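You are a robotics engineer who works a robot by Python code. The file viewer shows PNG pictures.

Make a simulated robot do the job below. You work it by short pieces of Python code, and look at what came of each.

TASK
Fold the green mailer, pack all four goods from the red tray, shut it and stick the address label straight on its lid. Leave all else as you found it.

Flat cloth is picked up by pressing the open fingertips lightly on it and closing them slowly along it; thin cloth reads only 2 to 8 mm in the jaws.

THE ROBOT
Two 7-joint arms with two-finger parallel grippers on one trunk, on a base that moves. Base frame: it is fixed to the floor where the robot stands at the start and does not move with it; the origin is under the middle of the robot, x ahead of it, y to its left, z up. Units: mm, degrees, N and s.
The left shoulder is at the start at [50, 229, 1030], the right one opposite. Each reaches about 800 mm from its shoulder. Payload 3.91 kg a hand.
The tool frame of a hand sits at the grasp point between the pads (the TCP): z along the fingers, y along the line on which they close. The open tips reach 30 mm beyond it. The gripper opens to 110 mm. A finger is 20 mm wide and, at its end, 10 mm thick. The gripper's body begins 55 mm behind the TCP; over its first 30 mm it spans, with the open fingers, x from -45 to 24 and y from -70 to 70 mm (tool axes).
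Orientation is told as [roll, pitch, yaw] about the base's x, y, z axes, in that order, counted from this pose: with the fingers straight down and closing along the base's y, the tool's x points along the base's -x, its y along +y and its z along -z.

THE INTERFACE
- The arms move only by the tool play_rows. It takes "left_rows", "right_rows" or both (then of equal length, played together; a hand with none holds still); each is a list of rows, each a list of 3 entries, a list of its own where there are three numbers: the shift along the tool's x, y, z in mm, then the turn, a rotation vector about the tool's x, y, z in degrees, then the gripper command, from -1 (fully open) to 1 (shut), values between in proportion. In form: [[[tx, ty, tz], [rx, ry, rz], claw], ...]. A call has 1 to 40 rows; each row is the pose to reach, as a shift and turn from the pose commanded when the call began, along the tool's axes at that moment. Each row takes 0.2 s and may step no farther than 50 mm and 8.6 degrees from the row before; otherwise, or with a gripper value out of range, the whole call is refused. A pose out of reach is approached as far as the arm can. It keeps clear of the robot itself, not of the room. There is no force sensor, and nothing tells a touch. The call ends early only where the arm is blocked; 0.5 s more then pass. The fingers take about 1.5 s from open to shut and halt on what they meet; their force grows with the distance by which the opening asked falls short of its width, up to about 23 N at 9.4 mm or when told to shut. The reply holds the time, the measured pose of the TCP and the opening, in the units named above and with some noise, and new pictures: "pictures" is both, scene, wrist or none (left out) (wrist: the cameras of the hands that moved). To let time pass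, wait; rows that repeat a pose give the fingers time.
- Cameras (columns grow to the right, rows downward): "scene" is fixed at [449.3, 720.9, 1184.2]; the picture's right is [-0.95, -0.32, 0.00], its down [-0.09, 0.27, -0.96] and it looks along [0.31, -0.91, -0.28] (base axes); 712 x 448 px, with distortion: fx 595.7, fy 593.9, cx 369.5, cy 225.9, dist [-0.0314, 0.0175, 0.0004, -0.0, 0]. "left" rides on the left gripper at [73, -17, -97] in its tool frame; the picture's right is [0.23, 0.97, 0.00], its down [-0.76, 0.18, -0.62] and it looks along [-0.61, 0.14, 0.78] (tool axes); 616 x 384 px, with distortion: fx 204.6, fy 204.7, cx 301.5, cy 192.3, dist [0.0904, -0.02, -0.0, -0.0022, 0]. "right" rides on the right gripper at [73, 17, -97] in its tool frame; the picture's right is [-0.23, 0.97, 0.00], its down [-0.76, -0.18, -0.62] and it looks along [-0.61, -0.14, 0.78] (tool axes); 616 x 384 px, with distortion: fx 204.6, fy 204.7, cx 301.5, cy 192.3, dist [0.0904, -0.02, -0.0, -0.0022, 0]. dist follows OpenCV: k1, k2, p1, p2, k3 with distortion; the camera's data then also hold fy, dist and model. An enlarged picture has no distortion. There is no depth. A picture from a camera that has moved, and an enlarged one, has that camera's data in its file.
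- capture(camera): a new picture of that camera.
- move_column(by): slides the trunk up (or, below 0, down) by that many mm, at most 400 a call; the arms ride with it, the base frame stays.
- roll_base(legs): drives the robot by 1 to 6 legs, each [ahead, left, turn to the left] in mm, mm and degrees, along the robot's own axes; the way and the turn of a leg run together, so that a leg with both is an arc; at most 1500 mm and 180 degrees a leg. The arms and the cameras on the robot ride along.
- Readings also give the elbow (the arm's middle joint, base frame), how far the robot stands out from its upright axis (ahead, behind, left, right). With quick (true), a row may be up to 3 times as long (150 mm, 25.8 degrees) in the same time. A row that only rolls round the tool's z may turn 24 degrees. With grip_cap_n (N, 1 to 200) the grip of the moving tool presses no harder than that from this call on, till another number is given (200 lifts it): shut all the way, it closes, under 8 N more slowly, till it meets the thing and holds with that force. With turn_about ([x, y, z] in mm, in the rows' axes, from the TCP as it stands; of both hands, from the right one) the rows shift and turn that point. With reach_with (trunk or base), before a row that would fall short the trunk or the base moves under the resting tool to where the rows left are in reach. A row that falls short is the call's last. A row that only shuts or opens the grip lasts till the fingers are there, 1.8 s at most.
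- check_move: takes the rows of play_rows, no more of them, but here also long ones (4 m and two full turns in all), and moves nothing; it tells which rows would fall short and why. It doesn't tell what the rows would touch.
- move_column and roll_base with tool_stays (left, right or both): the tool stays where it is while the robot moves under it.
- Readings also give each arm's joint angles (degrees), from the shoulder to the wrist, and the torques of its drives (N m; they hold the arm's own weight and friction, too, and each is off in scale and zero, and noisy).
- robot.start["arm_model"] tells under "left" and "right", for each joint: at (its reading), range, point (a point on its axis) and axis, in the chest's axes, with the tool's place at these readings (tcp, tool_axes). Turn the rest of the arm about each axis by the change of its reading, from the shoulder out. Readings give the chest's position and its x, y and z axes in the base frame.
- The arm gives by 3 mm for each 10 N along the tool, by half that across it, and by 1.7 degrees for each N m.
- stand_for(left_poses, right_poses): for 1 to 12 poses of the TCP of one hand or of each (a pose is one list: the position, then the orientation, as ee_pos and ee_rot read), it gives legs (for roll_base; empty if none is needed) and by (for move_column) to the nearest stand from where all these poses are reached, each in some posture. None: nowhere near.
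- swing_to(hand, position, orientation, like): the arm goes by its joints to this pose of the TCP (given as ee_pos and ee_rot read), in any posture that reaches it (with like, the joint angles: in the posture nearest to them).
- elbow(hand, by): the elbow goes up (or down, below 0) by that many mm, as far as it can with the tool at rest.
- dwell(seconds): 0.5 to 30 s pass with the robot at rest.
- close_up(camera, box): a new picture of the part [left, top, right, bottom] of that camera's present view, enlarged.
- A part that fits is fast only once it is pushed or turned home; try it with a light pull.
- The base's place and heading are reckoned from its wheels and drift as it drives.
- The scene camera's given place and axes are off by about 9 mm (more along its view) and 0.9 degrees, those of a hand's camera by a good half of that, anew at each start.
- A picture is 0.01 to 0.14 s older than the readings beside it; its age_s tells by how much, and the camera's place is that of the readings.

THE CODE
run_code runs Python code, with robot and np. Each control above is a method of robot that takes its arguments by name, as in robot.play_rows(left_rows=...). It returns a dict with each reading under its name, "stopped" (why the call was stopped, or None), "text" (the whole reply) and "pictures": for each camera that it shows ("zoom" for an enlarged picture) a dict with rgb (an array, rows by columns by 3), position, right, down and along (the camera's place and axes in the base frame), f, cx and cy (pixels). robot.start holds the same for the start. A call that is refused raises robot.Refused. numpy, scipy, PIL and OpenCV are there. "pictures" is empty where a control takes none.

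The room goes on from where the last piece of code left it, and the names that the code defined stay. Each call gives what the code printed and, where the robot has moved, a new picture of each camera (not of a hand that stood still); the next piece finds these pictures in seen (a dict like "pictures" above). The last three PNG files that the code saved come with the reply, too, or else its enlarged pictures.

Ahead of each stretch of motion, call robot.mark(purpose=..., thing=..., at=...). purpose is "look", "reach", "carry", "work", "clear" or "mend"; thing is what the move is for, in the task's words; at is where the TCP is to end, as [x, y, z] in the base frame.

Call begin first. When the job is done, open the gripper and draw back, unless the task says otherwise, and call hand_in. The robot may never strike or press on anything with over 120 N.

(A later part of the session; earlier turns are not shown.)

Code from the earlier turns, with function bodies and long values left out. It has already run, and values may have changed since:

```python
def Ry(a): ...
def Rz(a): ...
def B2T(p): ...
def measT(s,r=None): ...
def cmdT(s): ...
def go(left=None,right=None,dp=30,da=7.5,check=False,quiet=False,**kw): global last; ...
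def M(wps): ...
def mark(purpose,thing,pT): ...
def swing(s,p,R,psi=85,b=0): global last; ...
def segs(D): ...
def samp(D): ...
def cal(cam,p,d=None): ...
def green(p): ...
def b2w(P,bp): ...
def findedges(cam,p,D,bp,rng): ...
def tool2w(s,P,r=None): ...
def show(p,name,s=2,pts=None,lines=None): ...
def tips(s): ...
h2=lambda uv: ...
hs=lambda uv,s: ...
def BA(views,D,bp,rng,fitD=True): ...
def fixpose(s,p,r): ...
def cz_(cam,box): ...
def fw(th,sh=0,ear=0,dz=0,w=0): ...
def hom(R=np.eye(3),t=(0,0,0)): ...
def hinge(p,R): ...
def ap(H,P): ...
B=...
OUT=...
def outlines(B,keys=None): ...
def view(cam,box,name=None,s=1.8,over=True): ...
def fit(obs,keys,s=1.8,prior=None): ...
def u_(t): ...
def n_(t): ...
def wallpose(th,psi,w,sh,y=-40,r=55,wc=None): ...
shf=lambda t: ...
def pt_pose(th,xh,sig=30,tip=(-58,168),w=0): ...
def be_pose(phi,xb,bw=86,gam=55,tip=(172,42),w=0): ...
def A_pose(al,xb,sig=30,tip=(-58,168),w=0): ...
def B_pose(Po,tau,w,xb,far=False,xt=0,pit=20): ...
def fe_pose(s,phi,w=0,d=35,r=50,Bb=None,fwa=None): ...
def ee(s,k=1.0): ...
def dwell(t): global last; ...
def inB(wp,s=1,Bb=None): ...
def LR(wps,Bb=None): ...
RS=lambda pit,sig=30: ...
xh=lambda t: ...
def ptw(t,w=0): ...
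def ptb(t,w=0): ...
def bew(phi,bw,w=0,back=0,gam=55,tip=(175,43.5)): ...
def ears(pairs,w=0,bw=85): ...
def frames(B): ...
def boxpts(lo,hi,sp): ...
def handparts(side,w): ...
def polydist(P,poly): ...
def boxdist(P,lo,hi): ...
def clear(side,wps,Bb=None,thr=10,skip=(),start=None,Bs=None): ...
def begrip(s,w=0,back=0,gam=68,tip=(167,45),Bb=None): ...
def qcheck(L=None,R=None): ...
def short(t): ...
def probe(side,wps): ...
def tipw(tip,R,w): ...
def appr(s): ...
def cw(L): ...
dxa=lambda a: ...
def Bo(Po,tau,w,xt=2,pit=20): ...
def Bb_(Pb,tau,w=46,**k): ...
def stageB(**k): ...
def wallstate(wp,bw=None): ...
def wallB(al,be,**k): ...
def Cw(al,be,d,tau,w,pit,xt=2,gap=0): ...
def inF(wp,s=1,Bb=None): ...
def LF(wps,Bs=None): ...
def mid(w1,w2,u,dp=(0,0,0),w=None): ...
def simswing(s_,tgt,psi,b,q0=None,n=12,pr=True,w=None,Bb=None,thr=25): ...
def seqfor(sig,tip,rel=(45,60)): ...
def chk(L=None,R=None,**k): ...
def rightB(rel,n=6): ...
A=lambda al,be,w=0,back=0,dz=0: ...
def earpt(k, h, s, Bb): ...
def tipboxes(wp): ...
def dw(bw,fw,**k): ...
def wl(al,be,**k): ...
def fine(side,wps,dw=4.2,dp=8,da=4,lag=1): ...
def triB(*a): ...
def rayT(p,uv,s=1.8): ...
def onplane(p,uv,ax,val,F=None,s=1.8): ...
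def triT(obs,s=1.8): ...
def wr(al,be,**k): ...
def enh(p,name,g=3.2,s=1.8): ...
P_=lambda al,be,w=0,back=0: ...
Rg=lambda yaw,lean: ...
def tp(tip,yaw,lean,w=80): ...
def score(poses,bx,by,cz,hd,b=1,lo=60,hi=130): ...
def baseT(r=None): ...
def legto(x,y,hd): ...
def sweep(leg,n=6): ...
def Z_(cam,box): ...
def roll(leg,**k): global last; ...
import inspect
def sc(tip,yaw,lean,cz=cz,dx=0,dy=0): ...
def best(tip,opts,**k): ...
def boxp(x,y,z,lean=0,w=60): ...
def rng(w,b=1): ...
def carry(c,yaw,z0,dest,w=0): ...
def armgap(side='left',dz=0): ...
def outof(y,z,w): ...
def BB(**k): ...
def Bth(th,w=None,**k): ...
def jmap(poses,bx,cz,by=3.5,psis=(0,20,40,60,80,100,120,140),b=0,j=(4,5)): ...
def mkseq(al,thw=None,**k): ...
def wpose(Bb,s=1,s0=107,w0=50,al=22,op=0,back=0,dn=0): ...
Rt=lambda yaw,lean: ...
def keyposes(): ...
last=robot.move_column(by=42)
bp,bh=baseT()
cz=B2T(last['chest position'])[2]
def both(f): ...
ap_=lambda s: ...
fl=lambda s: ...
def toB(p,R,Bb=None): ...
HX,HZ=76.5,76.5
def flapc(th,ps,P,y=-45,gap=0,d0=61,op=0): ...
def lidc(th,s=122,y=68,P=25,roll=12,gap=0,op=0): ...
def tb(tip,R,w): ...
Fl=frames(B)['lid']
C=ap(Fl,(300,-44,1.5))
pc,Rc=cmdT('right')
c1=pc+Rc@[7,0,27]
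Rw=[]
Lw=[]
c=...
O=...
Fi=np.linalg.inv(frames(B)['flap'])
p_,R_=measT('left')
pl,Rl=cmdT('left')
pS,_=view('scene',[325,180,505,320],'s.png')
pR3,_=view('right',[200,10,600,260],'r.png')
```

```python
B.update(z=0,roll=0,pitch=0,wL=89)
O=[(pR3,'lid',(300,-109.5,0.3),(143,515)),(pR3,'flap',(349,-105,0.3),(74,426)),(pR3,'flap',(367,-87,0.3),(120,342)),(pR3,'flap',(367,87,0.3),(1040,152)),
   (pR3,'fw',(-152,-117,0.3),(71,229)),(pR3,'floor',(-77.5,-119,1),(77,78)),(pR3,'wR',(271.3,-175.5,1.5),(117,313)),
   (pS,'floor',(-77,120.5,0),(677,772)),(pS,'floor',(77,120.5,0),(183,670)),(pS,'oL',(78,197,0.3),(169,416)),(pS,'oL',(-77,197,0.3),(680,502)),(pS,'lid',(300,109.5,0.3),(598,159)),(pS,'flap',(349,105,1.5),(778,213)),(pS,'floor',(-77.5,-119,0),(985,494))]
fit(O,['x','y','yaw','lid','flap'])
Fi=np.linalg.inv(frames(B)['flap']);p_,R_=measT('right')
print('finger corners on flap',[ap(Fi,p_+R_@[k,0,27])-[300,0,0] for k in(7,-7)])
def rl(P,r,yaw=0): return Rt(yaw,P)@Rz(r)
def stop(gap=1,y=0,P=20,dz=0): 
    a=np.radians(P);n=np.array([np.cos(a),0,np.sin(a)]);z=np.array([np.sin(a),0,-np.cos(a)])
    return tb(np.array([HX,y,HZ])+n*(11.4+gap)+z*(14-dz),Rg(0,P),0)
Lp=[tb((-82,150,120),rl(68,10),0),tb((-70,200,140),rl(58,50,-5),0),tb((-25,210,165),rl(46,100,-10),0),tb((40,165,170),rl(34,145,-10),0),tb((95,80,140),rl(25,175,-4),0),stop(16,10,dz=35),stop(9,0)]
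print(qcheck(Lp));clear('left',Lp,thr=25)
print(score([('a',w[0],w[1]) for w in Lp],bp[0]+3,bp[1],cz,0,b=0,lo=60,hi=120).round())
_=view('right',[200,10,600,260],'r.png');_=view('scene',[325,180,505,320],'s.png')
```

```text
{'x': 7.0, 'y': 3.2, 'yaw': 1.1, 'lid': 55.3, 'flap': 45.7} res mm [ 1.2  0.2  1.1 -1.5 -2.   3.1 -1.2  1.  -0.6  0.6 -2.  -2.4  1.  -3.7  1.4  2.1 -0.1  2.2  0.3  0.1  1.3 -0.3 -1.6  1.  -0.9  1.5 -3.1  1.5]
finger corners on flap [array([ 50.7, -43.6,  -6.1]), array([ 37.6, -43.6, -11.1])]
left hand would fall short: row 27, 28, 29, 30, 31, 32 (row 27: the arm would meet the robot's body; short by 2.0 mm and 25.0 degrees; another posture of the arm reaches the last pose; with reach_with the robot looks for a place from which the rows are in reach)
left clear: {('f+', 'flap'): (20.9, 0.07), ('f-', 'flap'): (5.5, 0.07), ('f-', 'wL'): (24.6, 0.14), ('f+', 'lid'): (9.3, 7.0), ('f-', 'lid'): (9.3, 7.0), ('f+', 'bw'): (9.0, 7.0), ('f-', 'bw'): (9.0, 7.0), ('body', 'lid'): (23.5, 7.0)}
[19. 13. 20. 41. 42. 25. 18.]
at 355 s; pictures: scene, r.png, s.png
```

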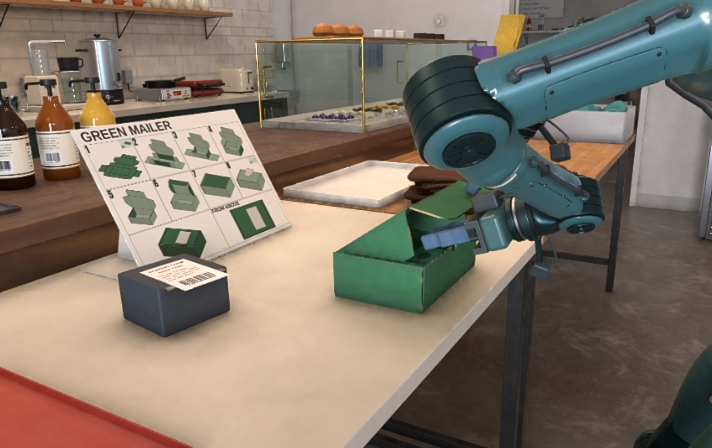

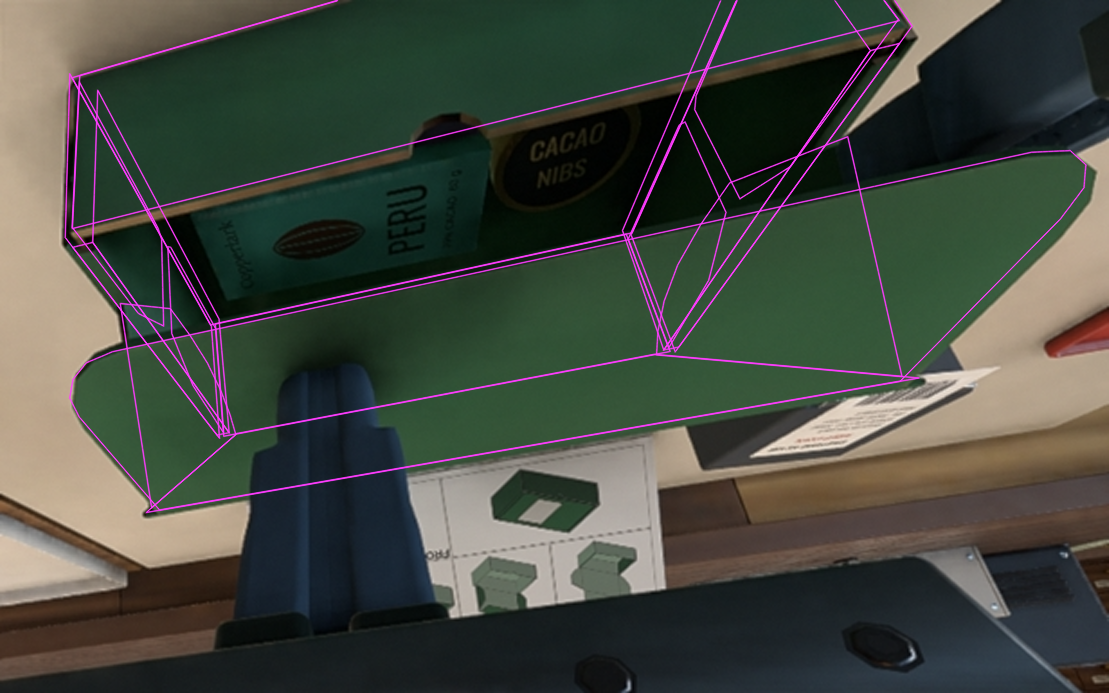

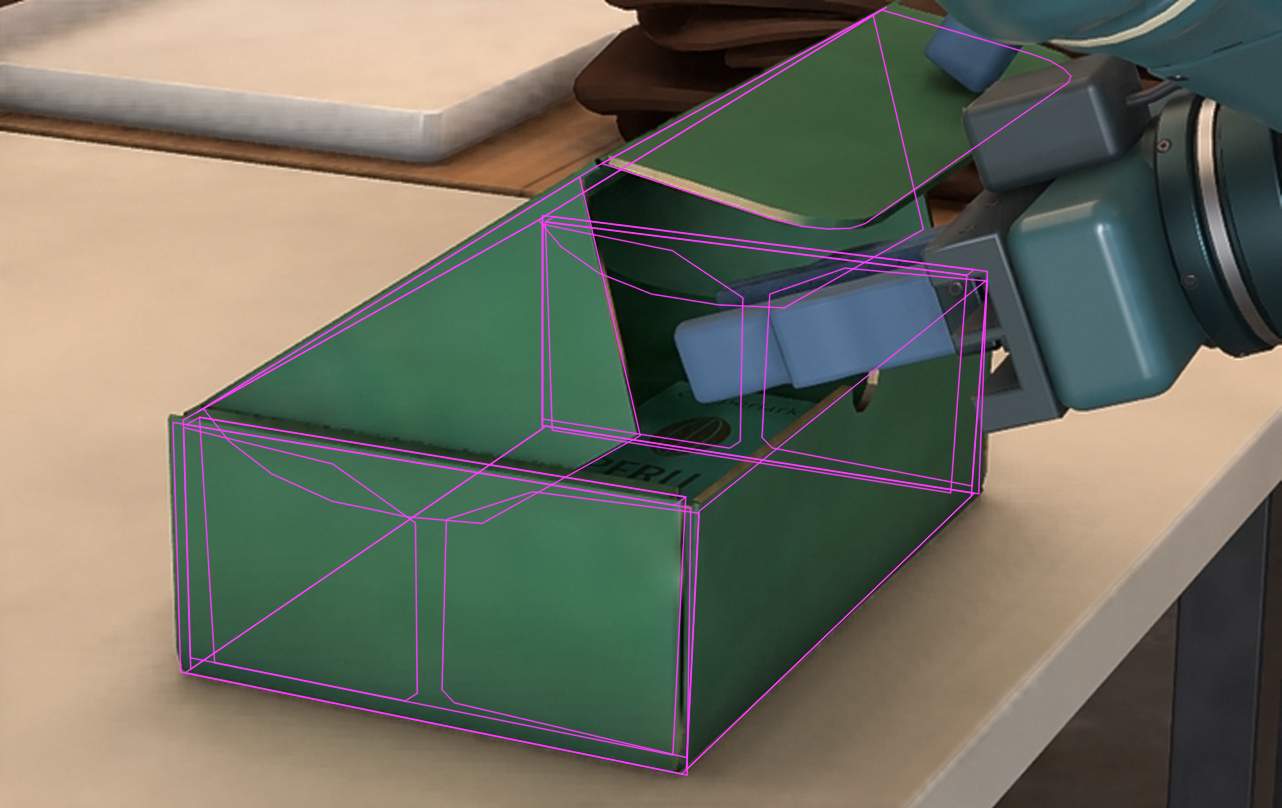

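```python
jmap([(str(i),w) for i,w in enumerate(Lp)],bp[0]+3,432,by=6,psis=(60,80,100,120,140),j=(4,6))
print(B2T(last['left_elbow']),B2T(last['right_elbow']))
for n in (4,5): print(n,qcheck(Lp[:n]))
V=Lp[:3]+[tb((45,180,170),rl(36,140,-10),0),tb((95,110,140),rl(28,170,-8),0)];print('v1',qcheck(V))
V=Lp[:3]+[tb((45,180,170),rl(36,180,-10),0)];print('v2',qcheck(V))
V=Lp[:3]+[tb((40,165,170),rl(34,145,-10),0),tb((95,80,140),rl(25,145,-4),0)];print('v3',qcheck(V))
V=Lp[:3]+[tb((40,165,170),rl(34,145,-10),0),tb((100,120,140),rl(25,180,0),0),stop(9,60)];print('v4',qcheck(V))
```

```text
0  -34/  66#  -29/  82#  -21/  98#  -12/ 115#   -1/ 133.  q4 125
     1   -6/  10#   -6/  30#   -6/  50#   -5/  70+   -3/  89.  q4 132
     2   24/ -54#   27/ -37#   26/ -18#   22/   2+   14/  26.  q4 124
     3   37/-104#   46/ -92#   54/ -81#   59/ -70#   62/ -57+  q4 103
     4   36/-132#   50/-123#   64/-116#   77/-112#   92/-111#  q4 73
     5   33/-134#   50/-127#   66/-122#   83/-119#  101/-120#  q4 53
     6   32/-135#   49/-129#   66/-125#   83/-122#  102/-123#  q4 44
[-210.1  361.   327.6] [-192.3 -341.6  393.6]
4 every row is in reach
5 left hand would fall short: row 27 (row 27: the arm would meet the robot's body; short by 2.0 mm and 25.0 degrees; another posture of the arm reaches the last pose; with reach_with the robot looks for a place from which the rows are in reach)
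v1 every row is in reach
v2 every row is in reach
v3 every row is in reach
v4 left hand would fall short: row 27, 28, 29, 30, 31 (row 27: the arm would meet the robot's body; short by 1.0 mm and 12.0 degrees; another posture of the arm reaches the last pose; with reach_with the robot looks for a place from which the rows are in reach)
at 355 s; pictures: scene
```

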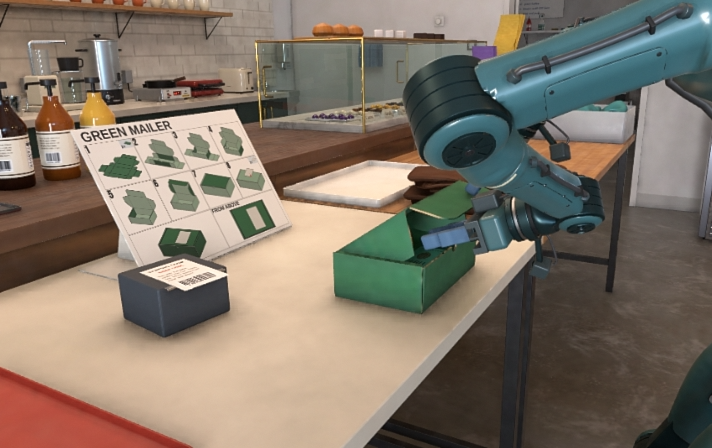

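```python
def unw(a):
    for rows in a.values():
        prev=np.zeros(3)
        for r in rows:
            v=np.array(r[1],float);n=np.linalg.norm(v)
            if n>90:
                v2=v*(n-360)/n
                if np.linalg.norm(v2-prev)<np.linalg.norm(v-prev): v=v2
            r[1]=[float(x) for x in v];prev=v
    return a
src=inspect.getsource(go).replace('robot.check_move(**a)','robot.check_move(**unw(a))').replace("pictures='none',**a,","pictures='none',**unw(a),")
exec(src)
print(qcheck(Lp))
```

```text
every row is in reach
at 355 s; pictures: scene
```

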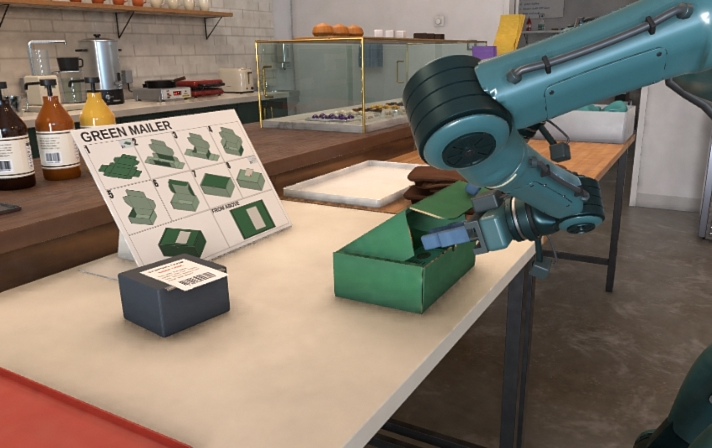

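```python
Lp[0]=tb((-86,150,116),rl(69,8),0)
clear('left',Lp,thr=20)
mark('reach','back of the mailer, to steady it',stop(0)[0])
go(Lp,dp=32,da=7.2)
pS,_=view('scene',[305,170,505,320],'s.png')
pR3,_=view('right',[200,10,600,260],'r.png')
pL3,_=view('left',[150,60,470,260],'l.png')
```

```text
left clear: {('f-', 'flap'): (5.9, 0.08), ('f+', 'bw'): (9.0, 7.0), ('f+', 'lid'): (9.3, 7.0), ('f-', 'bw'): (9.0, 7.0), ('f-', 'lid'): (9.3, 7.0)}
NOTE ["left joints allow a turn about the tool's z of: [50.0, -290.0]"]
left T [95.7  5.  97.1] err [-1.4  0.  -1.4] rot [ 0.2 -0.2 -0.1] gap 0.2 q [  84.   -4. -119.   45.   88.  -54. -122.]
right T [-97.  -42.5 185.3] err [-0.4  0.1  2.5] rot [0. 0. 0.] gap 0.1 q [  83.   26. -100.  120.   45.  -85.   98.]
t 362.1 chest [-525.3    5.2  432.3] stopped None
at 362 s; pictures: scene, left, s.png, r.png, l.png
```

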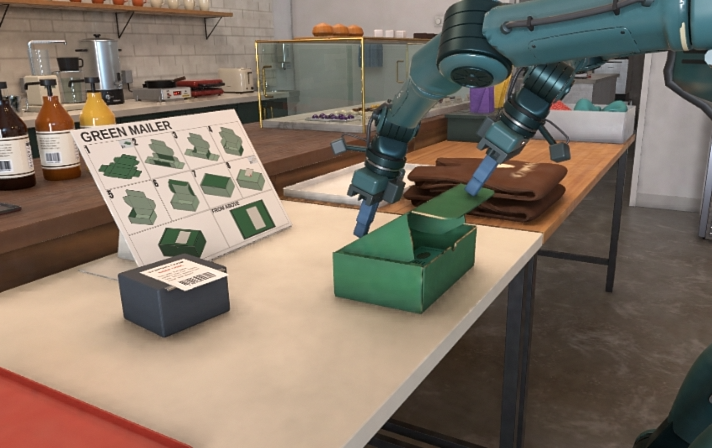

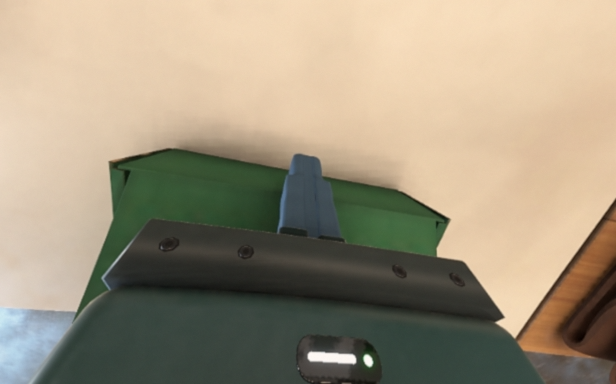

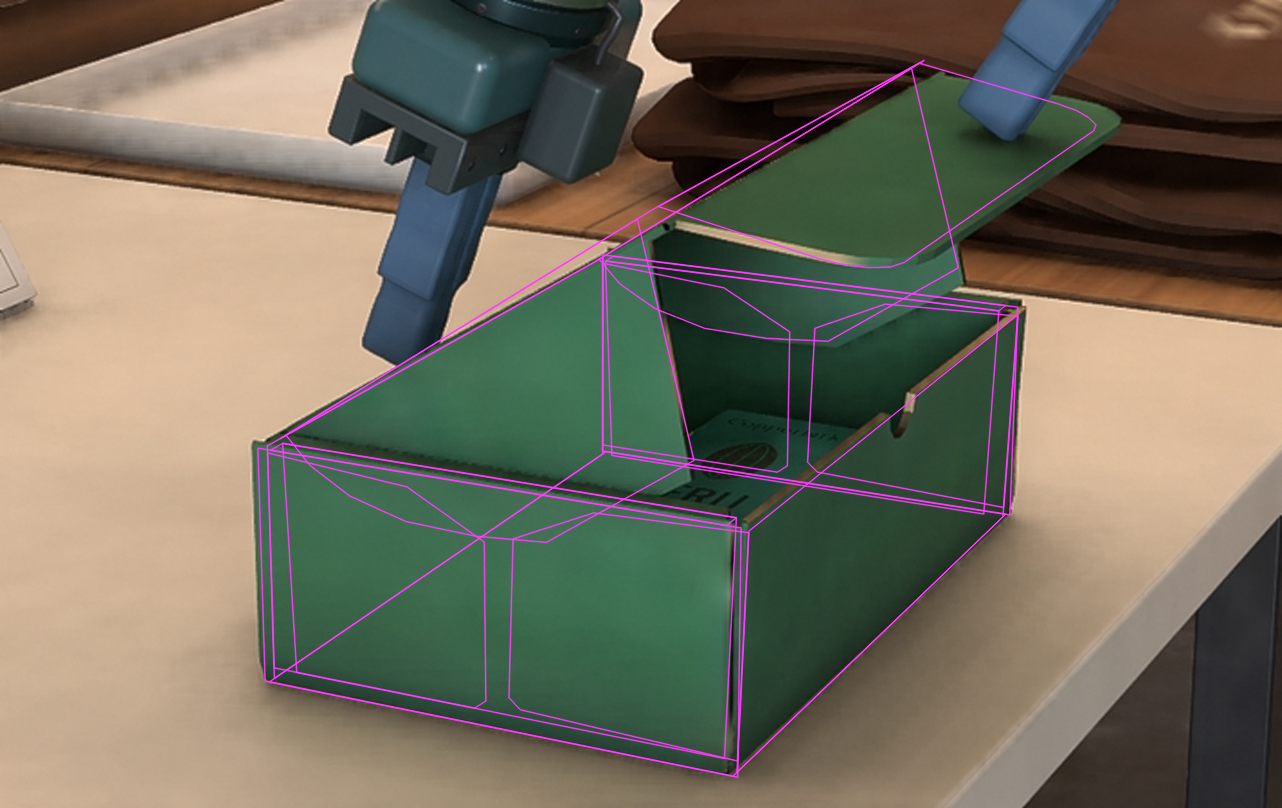

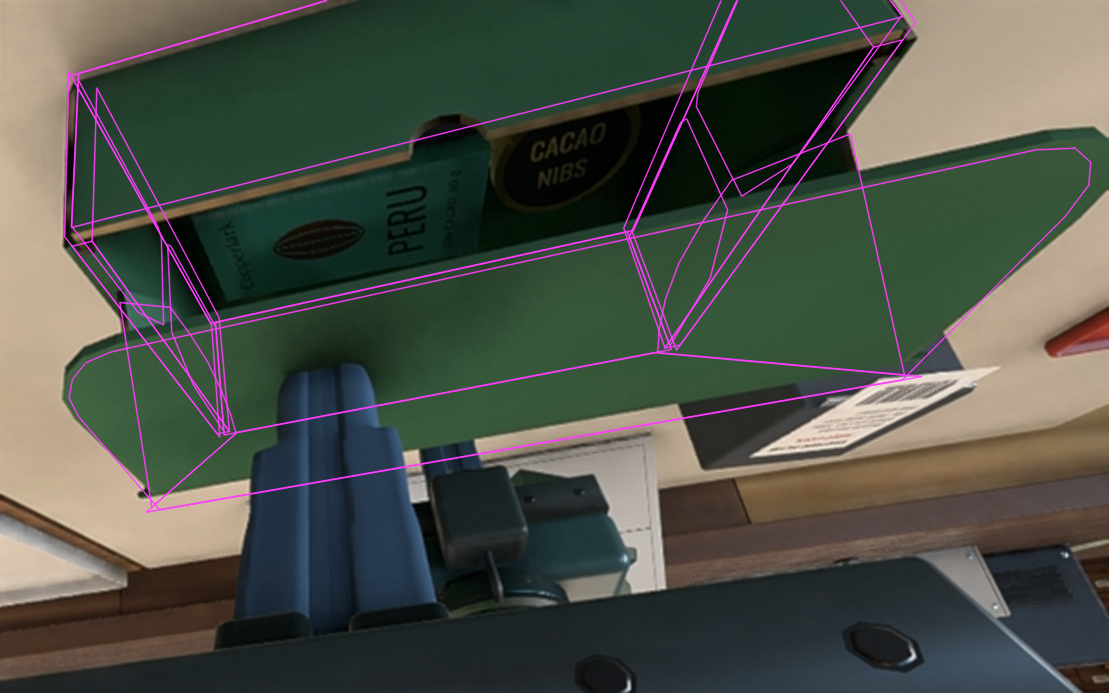

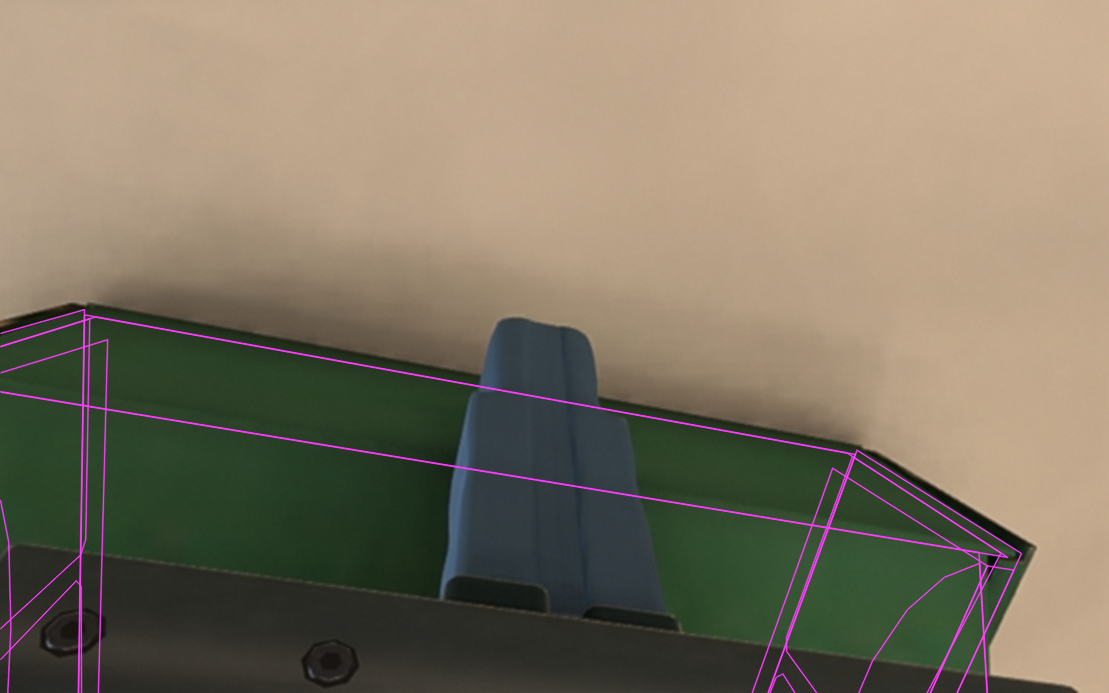

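```python
B['lid']=58.5;B['flap']=36
def tipxy(th,ps):
    t=np.radians(th);g=np.radians(th-ps);return np.array([HX-148.5*np.cos(t)-67*np.cos(g),HZ+148.5*np.sin(t)+67*np.sin(g)])
def edgec(th,ps,P=14,y=-20,gap=0,below=18):
    x,z=tipxy(th,ps);a=np.radians(P);n=np.array([np.cos(a),0,np.sin(a)]);zz=np.array([np.sin(a),0,-np.cos(a)])
    return tb(np.array([x,y,z])-n*(10+gap)+zz*below,Rt(0,P),0)
print(tipxy(31.5,36),B['x'])
p_,R_=cmdT('right');tip=p_+30*R_[:,2];print(tip)
Rp=[tipw(tip+[-6,2,14],Rt(1,28),0),tipw(tip+[-36,12,16],Rt(1,20),0),edgec(32,34,15,gap=14,below=2),edgec(32,34,14,gap=8)]
Lp=[stop(6),stop(3.5),stop(1.5),stop(0.5)]
for w in Rp: print(w[0]+30*w[1][:,2])
print(qcheck(Lp,Rp));clear('right',Rp,thr=12,Bb=BB(lid=57,flap=31))
S1=[(33,45),(34.5,56),(36,67),(37.5,78),(39,89),(40,100),(41,110),(41.5,116)]
print(qcheck(None,Rp+[edgec(*a) for a in S1]))
clear('right',[edgec(*a) for a in S1],thr=14,Bs=[Bth(t,None,flap=f) for t,f in S1],start=Rp[-1])
```

```text
[-116.9  148.8] 6.955407435732027
[-80.5 -42.3 157.4]
[-86.5 -40.3 171.4]
[-116.5  -30.3  173.4]
[-131.7  -19.6  144.7]
[-122.1  -19.4  131. ]
every row is in reach
right clear: {('f+', 'flap'): (0.0, 0.2), ('f-', 'flap'): (0.0, 0.2)}
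every row is in reach
right clear: {('f+', 'flap'): (0.0, 1.0), ('f-', 'flap'): (0.0, 1.0)}
at 362 s; pictures: scene
```

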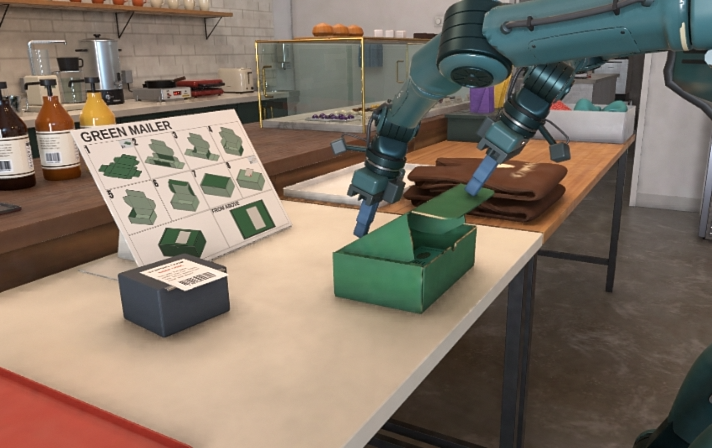

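```python
Rp[1]=tipw(tip+[-42,12,16],Rt(1,20),0)
mark('reach','front edge of the tuck flap',Rp[-1][0])
go(Lp,Rp,dp=16,da=6)
pS,_=view('scene',[315,150,525,320],'s.png')
pR3,_=view('right',[200,10,600,260],'r.png')
pL3,_=view('left',[150,60,470,260],'l.png')
```

```text
NOTE ["left joints allow a turn about the tool's z of: [50.0, -290.0]", "right joints allow a turn about the tool's z of: [100.0, -270.0]"]
left T [90.3  4.3 96.1] err [ 1.2 -0.5  0.5] rot [ 0.1  0.  -0.1] gap 0.2 q [  85.   -4. -120.   48.   88.  -54. -120.]
right T [-129.5  -19.7  160.5] err [-0.1 -0.1  0.3] rot [ 0.1 -0.2 -0.1] gap 0.1 q [ 80.  22. -96. 112.  63. -85.  92.]
t 364.2 chest [-525.7    6.8  433.8] stopped None
at 364 s; pictures: scene, right, left, s.png, r.png, l.png
```

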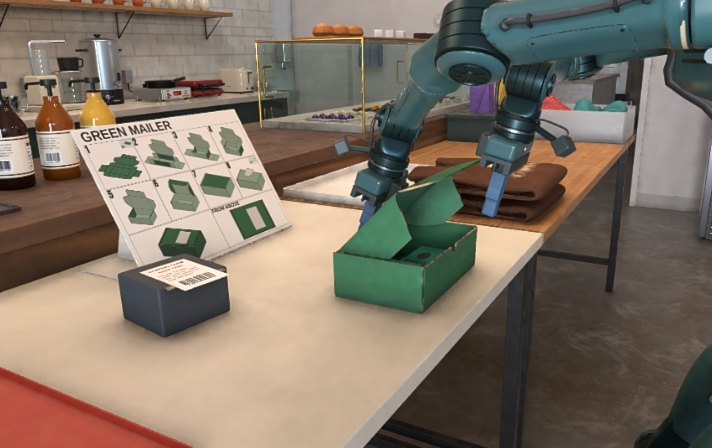

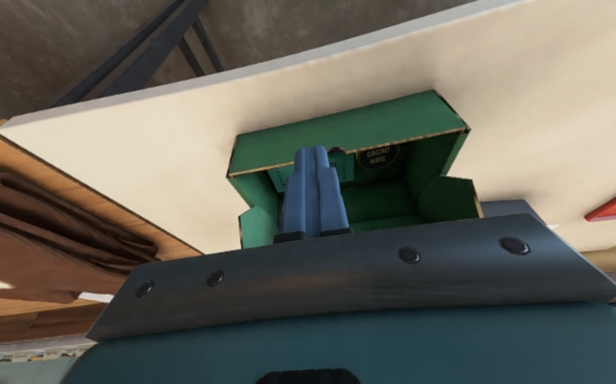

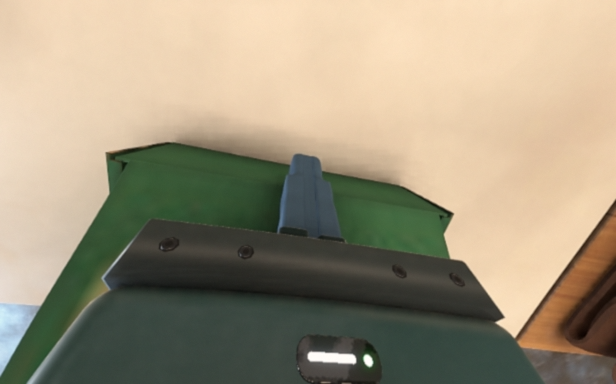

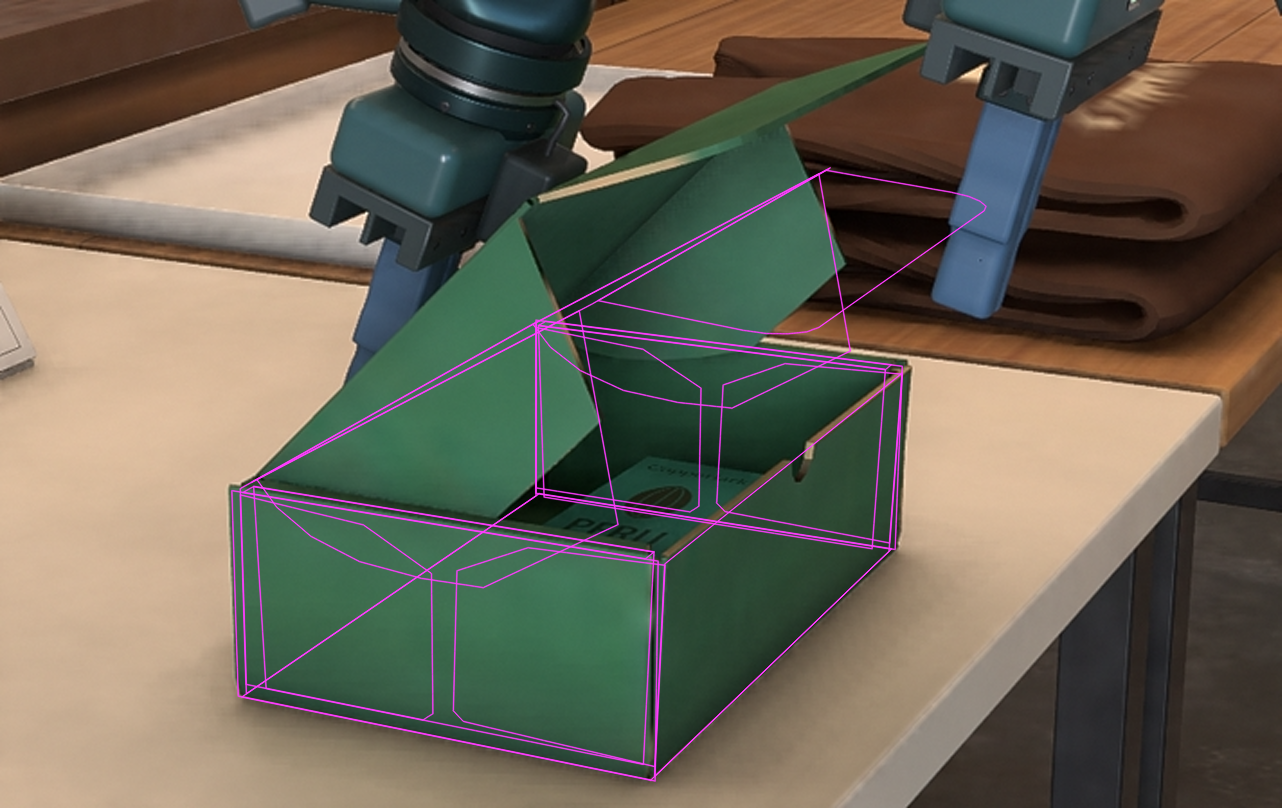

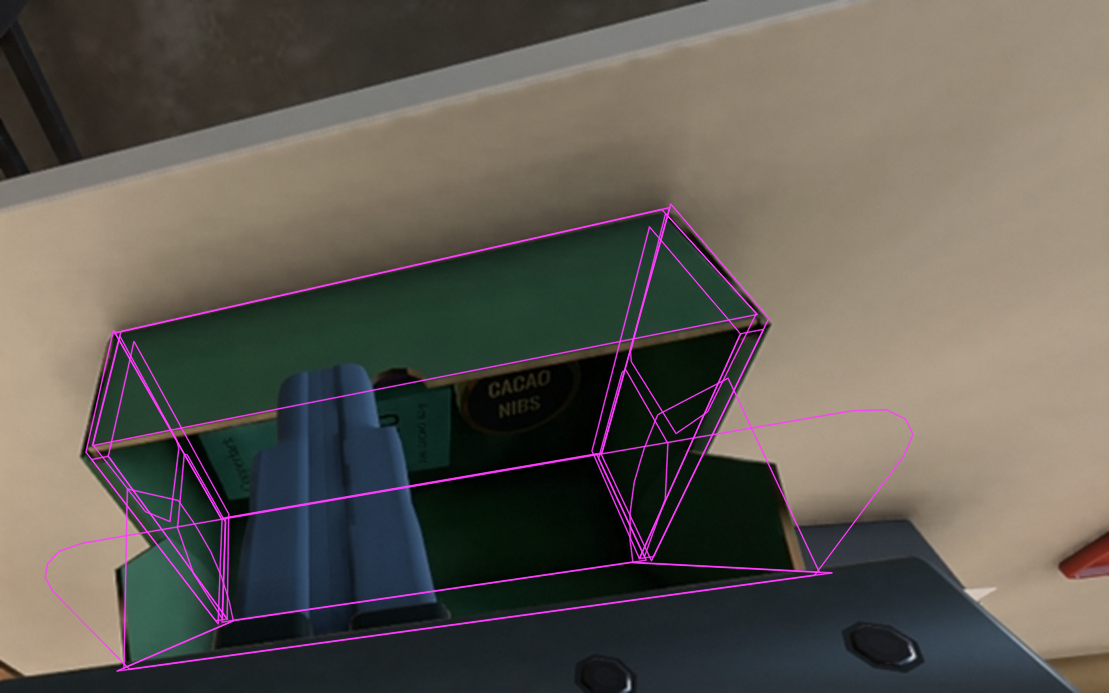

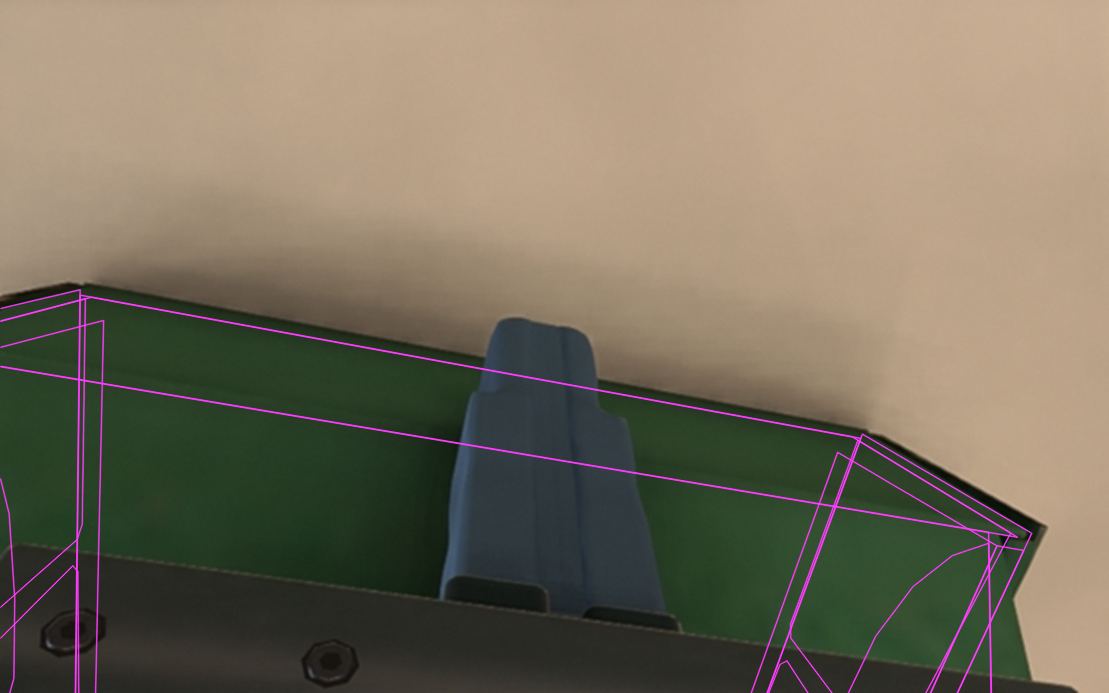

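```python
O=[(pS,'lid',(300,109.5,0.3),(524,203)),(pS,'wL',(271.3,175.5,1.5),(600,420)),(pS,'wR',(271.3,-175.5,1.5),(845,263)),(pS,'flap',(349,105,1.5),(684,159)),(pS,'flap',(367,87,1.5),(755,137)),(pR3,'wR',(271.3,-175.5,1.5),(116,570)),(pR3,'wL',(271.3,175.5,1.5),(776,464))]
fit(O,['lid','flap'])
clear('left',[(*measT('left'),0)],thr=25,start=(*measT('left'),0))
p_,R_=measT('left');Fi=np.linalg.inv(frames(B)['lid']);print('block corners on lid',[ap(Fi,p_+R_@c).round() for c in([-44,0,-72],[-22,0,-56])])
th1=90-B['lid'];ps1=B['flap'];print(th1,ps1,tipxy(th1,ps1))
_=view('scene',[315,150,525,320],'s.png')
_=view('scene',[345,170,435,250],'s2.png',over=False)
```

```text
{'lid': 44.3, 'flap': 25.9} res mm [-0.2  0.4  0.6  0.6 -2.6  0.8 -4.9  2.1 -4.1  0.9  2.5 -0.9 -1.7 -1.1]
left clear: {('f+', 'bw'): (1.7, 1.0), ('f+', 'lid'): (2.1, 1.0), ('f-', 'bw'): (1.8, 1.0), ('f-', 'lid'): (2.1, 1.0), ('body', 'lid'): (1.5, 1.0), ('wrist', 'lid'): (18.1, 1.0), ('wrist', 'flap'): (23.8, 1.0)}
block corners on lid [array([244.,  -0.,  -7.]), array([221.,  -0., -20.])]
45.68154364601262 25.86452011516317 [-90.3 205.5]
at 364 s; pictures: s.png, s2.png
```

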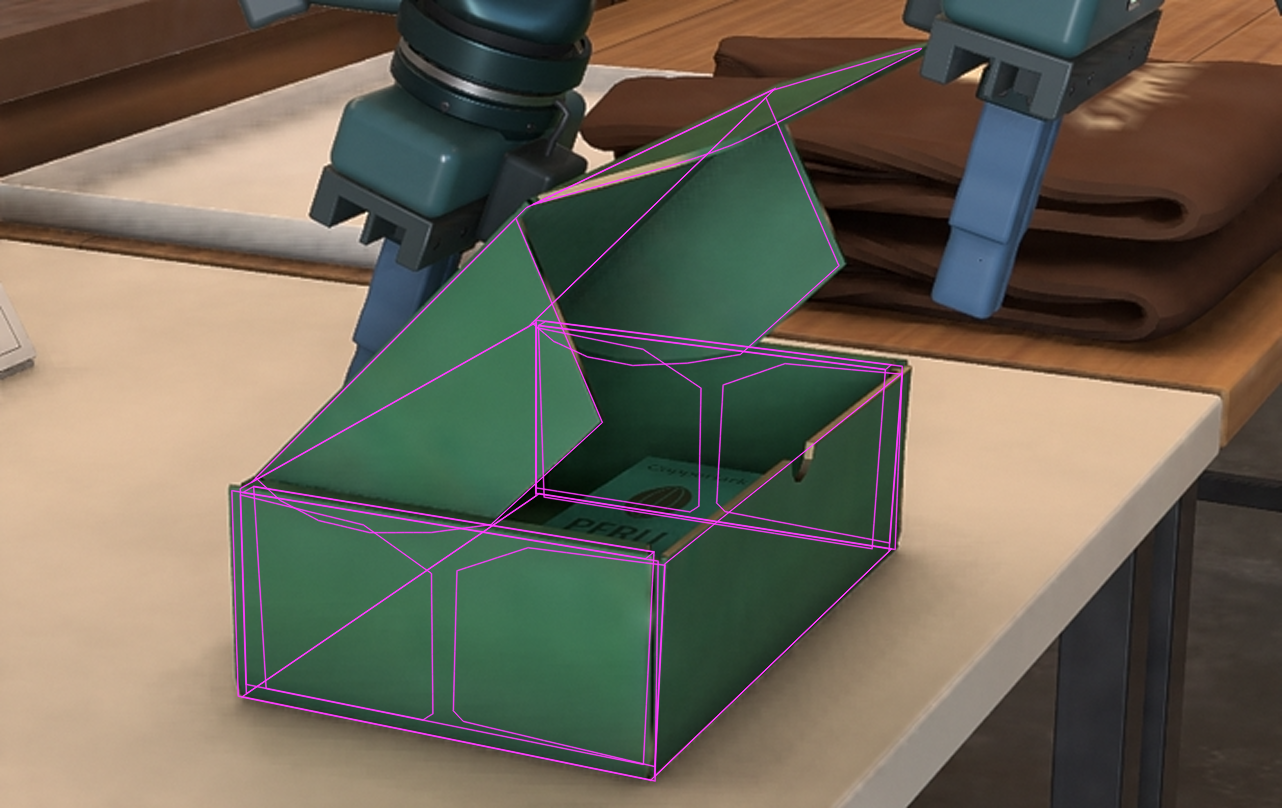

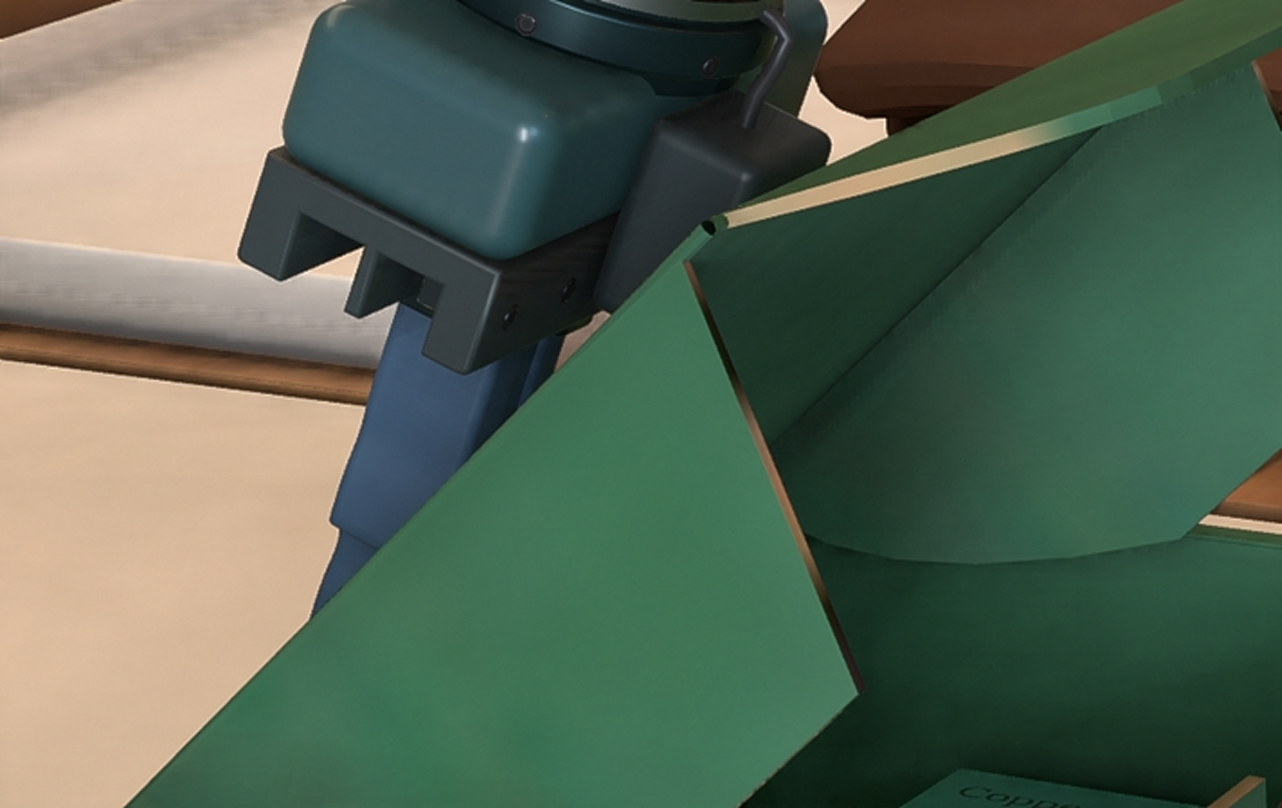

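```python
fk=dict(y=-18,d0=63)
Rp=[tb((-128,-19,175),Rt(0,18),0),tb((-116,-18,220),Rt(0,24),0),flapc(th1,ps1,28,gap=11,**fk),flapc(th1,ps1,28,gap=1,**fk)]
S=[(42,30,29),(39,35,30),(37,42,32),(36,50,34),(35.5,58,36),(35.5,66,38),(35.5,74,41),(35.5,82,44),(35.5,90,45),(35,98,45),(34.5,104,45),(34,109,45)]
Rf=[flapc(*a,**fk) for a in S]
t=qcheck(None,Rp+Rf);print(t);clear('right',Rp,thr=14);clear('right',Rf,thr=14,Bs=[Bth(a[0],None,flap=a[1]) for a in S],start=Rp[-1])
assert 'every row' in t
mark('reach','tuck flap of the lid',Rp[-1][0])
go(None,Rp,dp=22,da=6,quiet=True)
mark('work','tuck flap, folded in',Rf[-1][0])
go(None,Rf,dp=16,da=6)
B.update(Bth(33,None,flap=103))
pS,_=view('scene',[335,170,515,320],'s.png')
pR3,_=view('right',[130,10,570,285],'r.png')
print(last['right_joint torques'],last['left_joint torques'])
```

```text
every row is in reach
right clear: {('f+', 'flap'): (0.0, 4.0), ('f-', 'flap'): (0.0, 4.0)}
right clear: {('f+', 'flap'): (0.0, 1.0), ('f-', 'flap'): (0.0, 1.0)}
NOTE ["right joints allow a turn about the tool's z of: [110.0, -280.0]"]
NOTE ["right joints allow a turn about the tool's z of: [130.0, -320.0]"]
left T [90.1  4.6 98. ] err [ 0.9 -0.2  2.4] rot [ 0.2 -0.5 -0.1] gap 0.2 q [  85.   -4. -120.   48.   87.  -54. -120.]
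right T [-80.3 -15.7 133.7] err [-1.5  0.8  1.3] rot [ 0.3 -0.1  0.2] gap 0.1 q [  77.   18. -110.  113.   24.  -84.  108.]
t 370.1 chest [-526.1    5.8  430.8] stopped None
[15.49, 0.27, 4.58, -1.38, -1.09, -0.18, 0.11] [13.83, -1.88, 3.42, 0.48, 0.47, -0.4, -0.01]
at 370 s; pictures: scene, right, s.png, r.png
```

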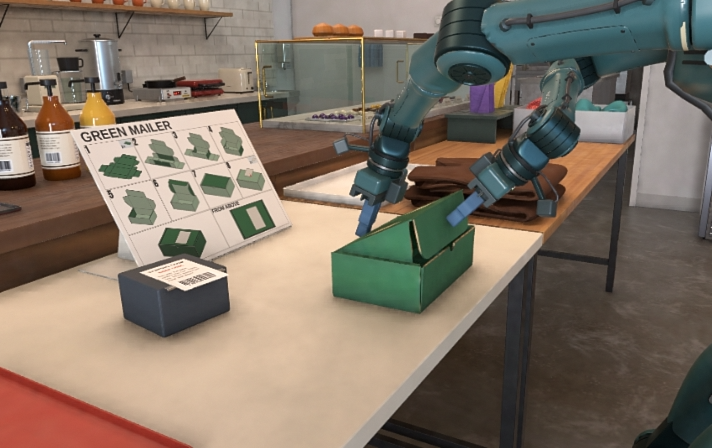

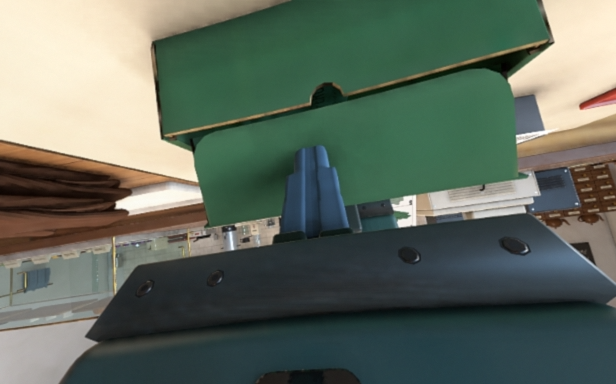

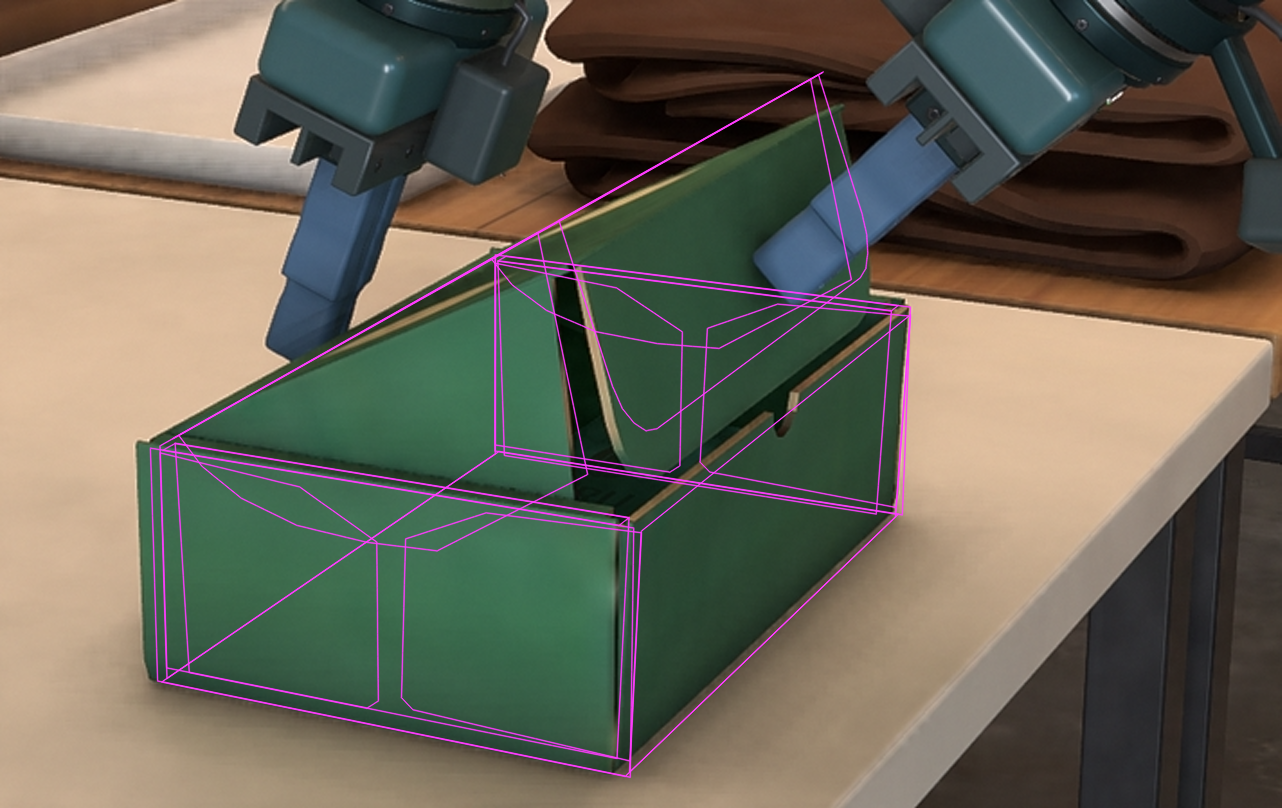

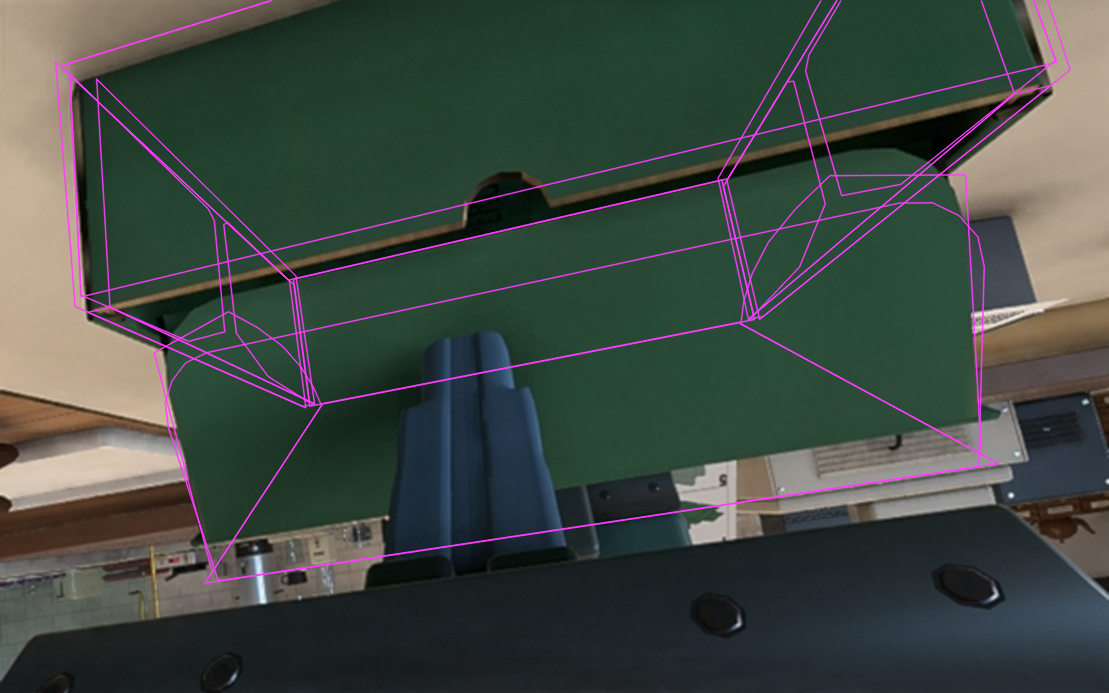

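```python
O=[(pS,'lid',(300,109.5,0.3),(570,265)),(pS,'flap',(349,105,1.5),(612,432)),(pS,'flap',(369,87,1.5),(662,471)),(pS,'lid',(300,-109.5,0.3),(843,104)),
   (pS,'floor',(-77,120.5,0),(612,772)),(pS,'floor',(77,120.5,0),(150,679)),(pS,'oL',(78,197,0.3),(137,442)),(pS,'oL',(-77,197,0.3),(617,518)),(pS,'fw',(-152.5,117,1.5),(632,520)),
   (pR3,'lid',(300,-109.5,0.3),(192,543)),(pR3,'lid',(300,109.5,0.3),(1001,416)),(pR3,'flap',(369,87,0.3),(880,149)),(pR3,'flap',(369,-87,0.3),(222,295)),(pR3,'fw',(-152.5,-117,0.3),(90,308)),(pR3,'fw',(-152.5,117,0.3),(1046,85)),(pR3,'floor',(-77.5,-119,1),(77,82))]
fit(O,['x','y','yaw','lid','flap','fw'])
F=frames(B);Fi=np.linalg.inv(F['flap']);p_,R_=measT('right');F0=np.linalg.inv(F['floor'])
print('finger corners on flap',[ap(Fi,p_+R_@[k,0,27])-[300,0,0] for k in(7,-7)])
print('flap tip',ap(F0,ap(F['flap'],(369,0,0.3))),'wall top inner',ap(F0,ap(F['fw'],(-152.5,0,2.7))),'c1,c2',[ap(F0,p_+R_@[k,0,27]) for k in(7,-7)])
pS,_=view('scene',[395,205,485,285],'s.png',over=False)
pR3,_=view('right',[130,10,570,285],'r.png')
```

```text
{'x': 10.9, 'y': 3.6, 'yaw': 1.6, 'lid': 62.5, 'flap': 103.2, 'fw': 88.5} res mm [-1.8 -0.1 -0.5  0.2 -3.5  2.9 -5.5  0.4  1.3  2.1 -0.2  2.1  0.2 -0.   0.5  0.4 -0.6 -0.3  1.7  1.1 -1.3  0.4 -0.8 -2.5 -5.7  1.7  0.9  1.2  0.5 -1.  -1.8 -3.4]
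finger corners on flap [array([ 39.7, -16.6, -11.4]), array([ 27.7, -16.7,  -4.2])]
flap tip [-73.4  -0.   78.4] wall top inner [-77.3  -0.   77.5] c1,c2 [array([-77.5, -16.6, 109.7]), array([-67.6, -16.7, 119.6])]
at 370 s; pictures: s.png, r.png
```

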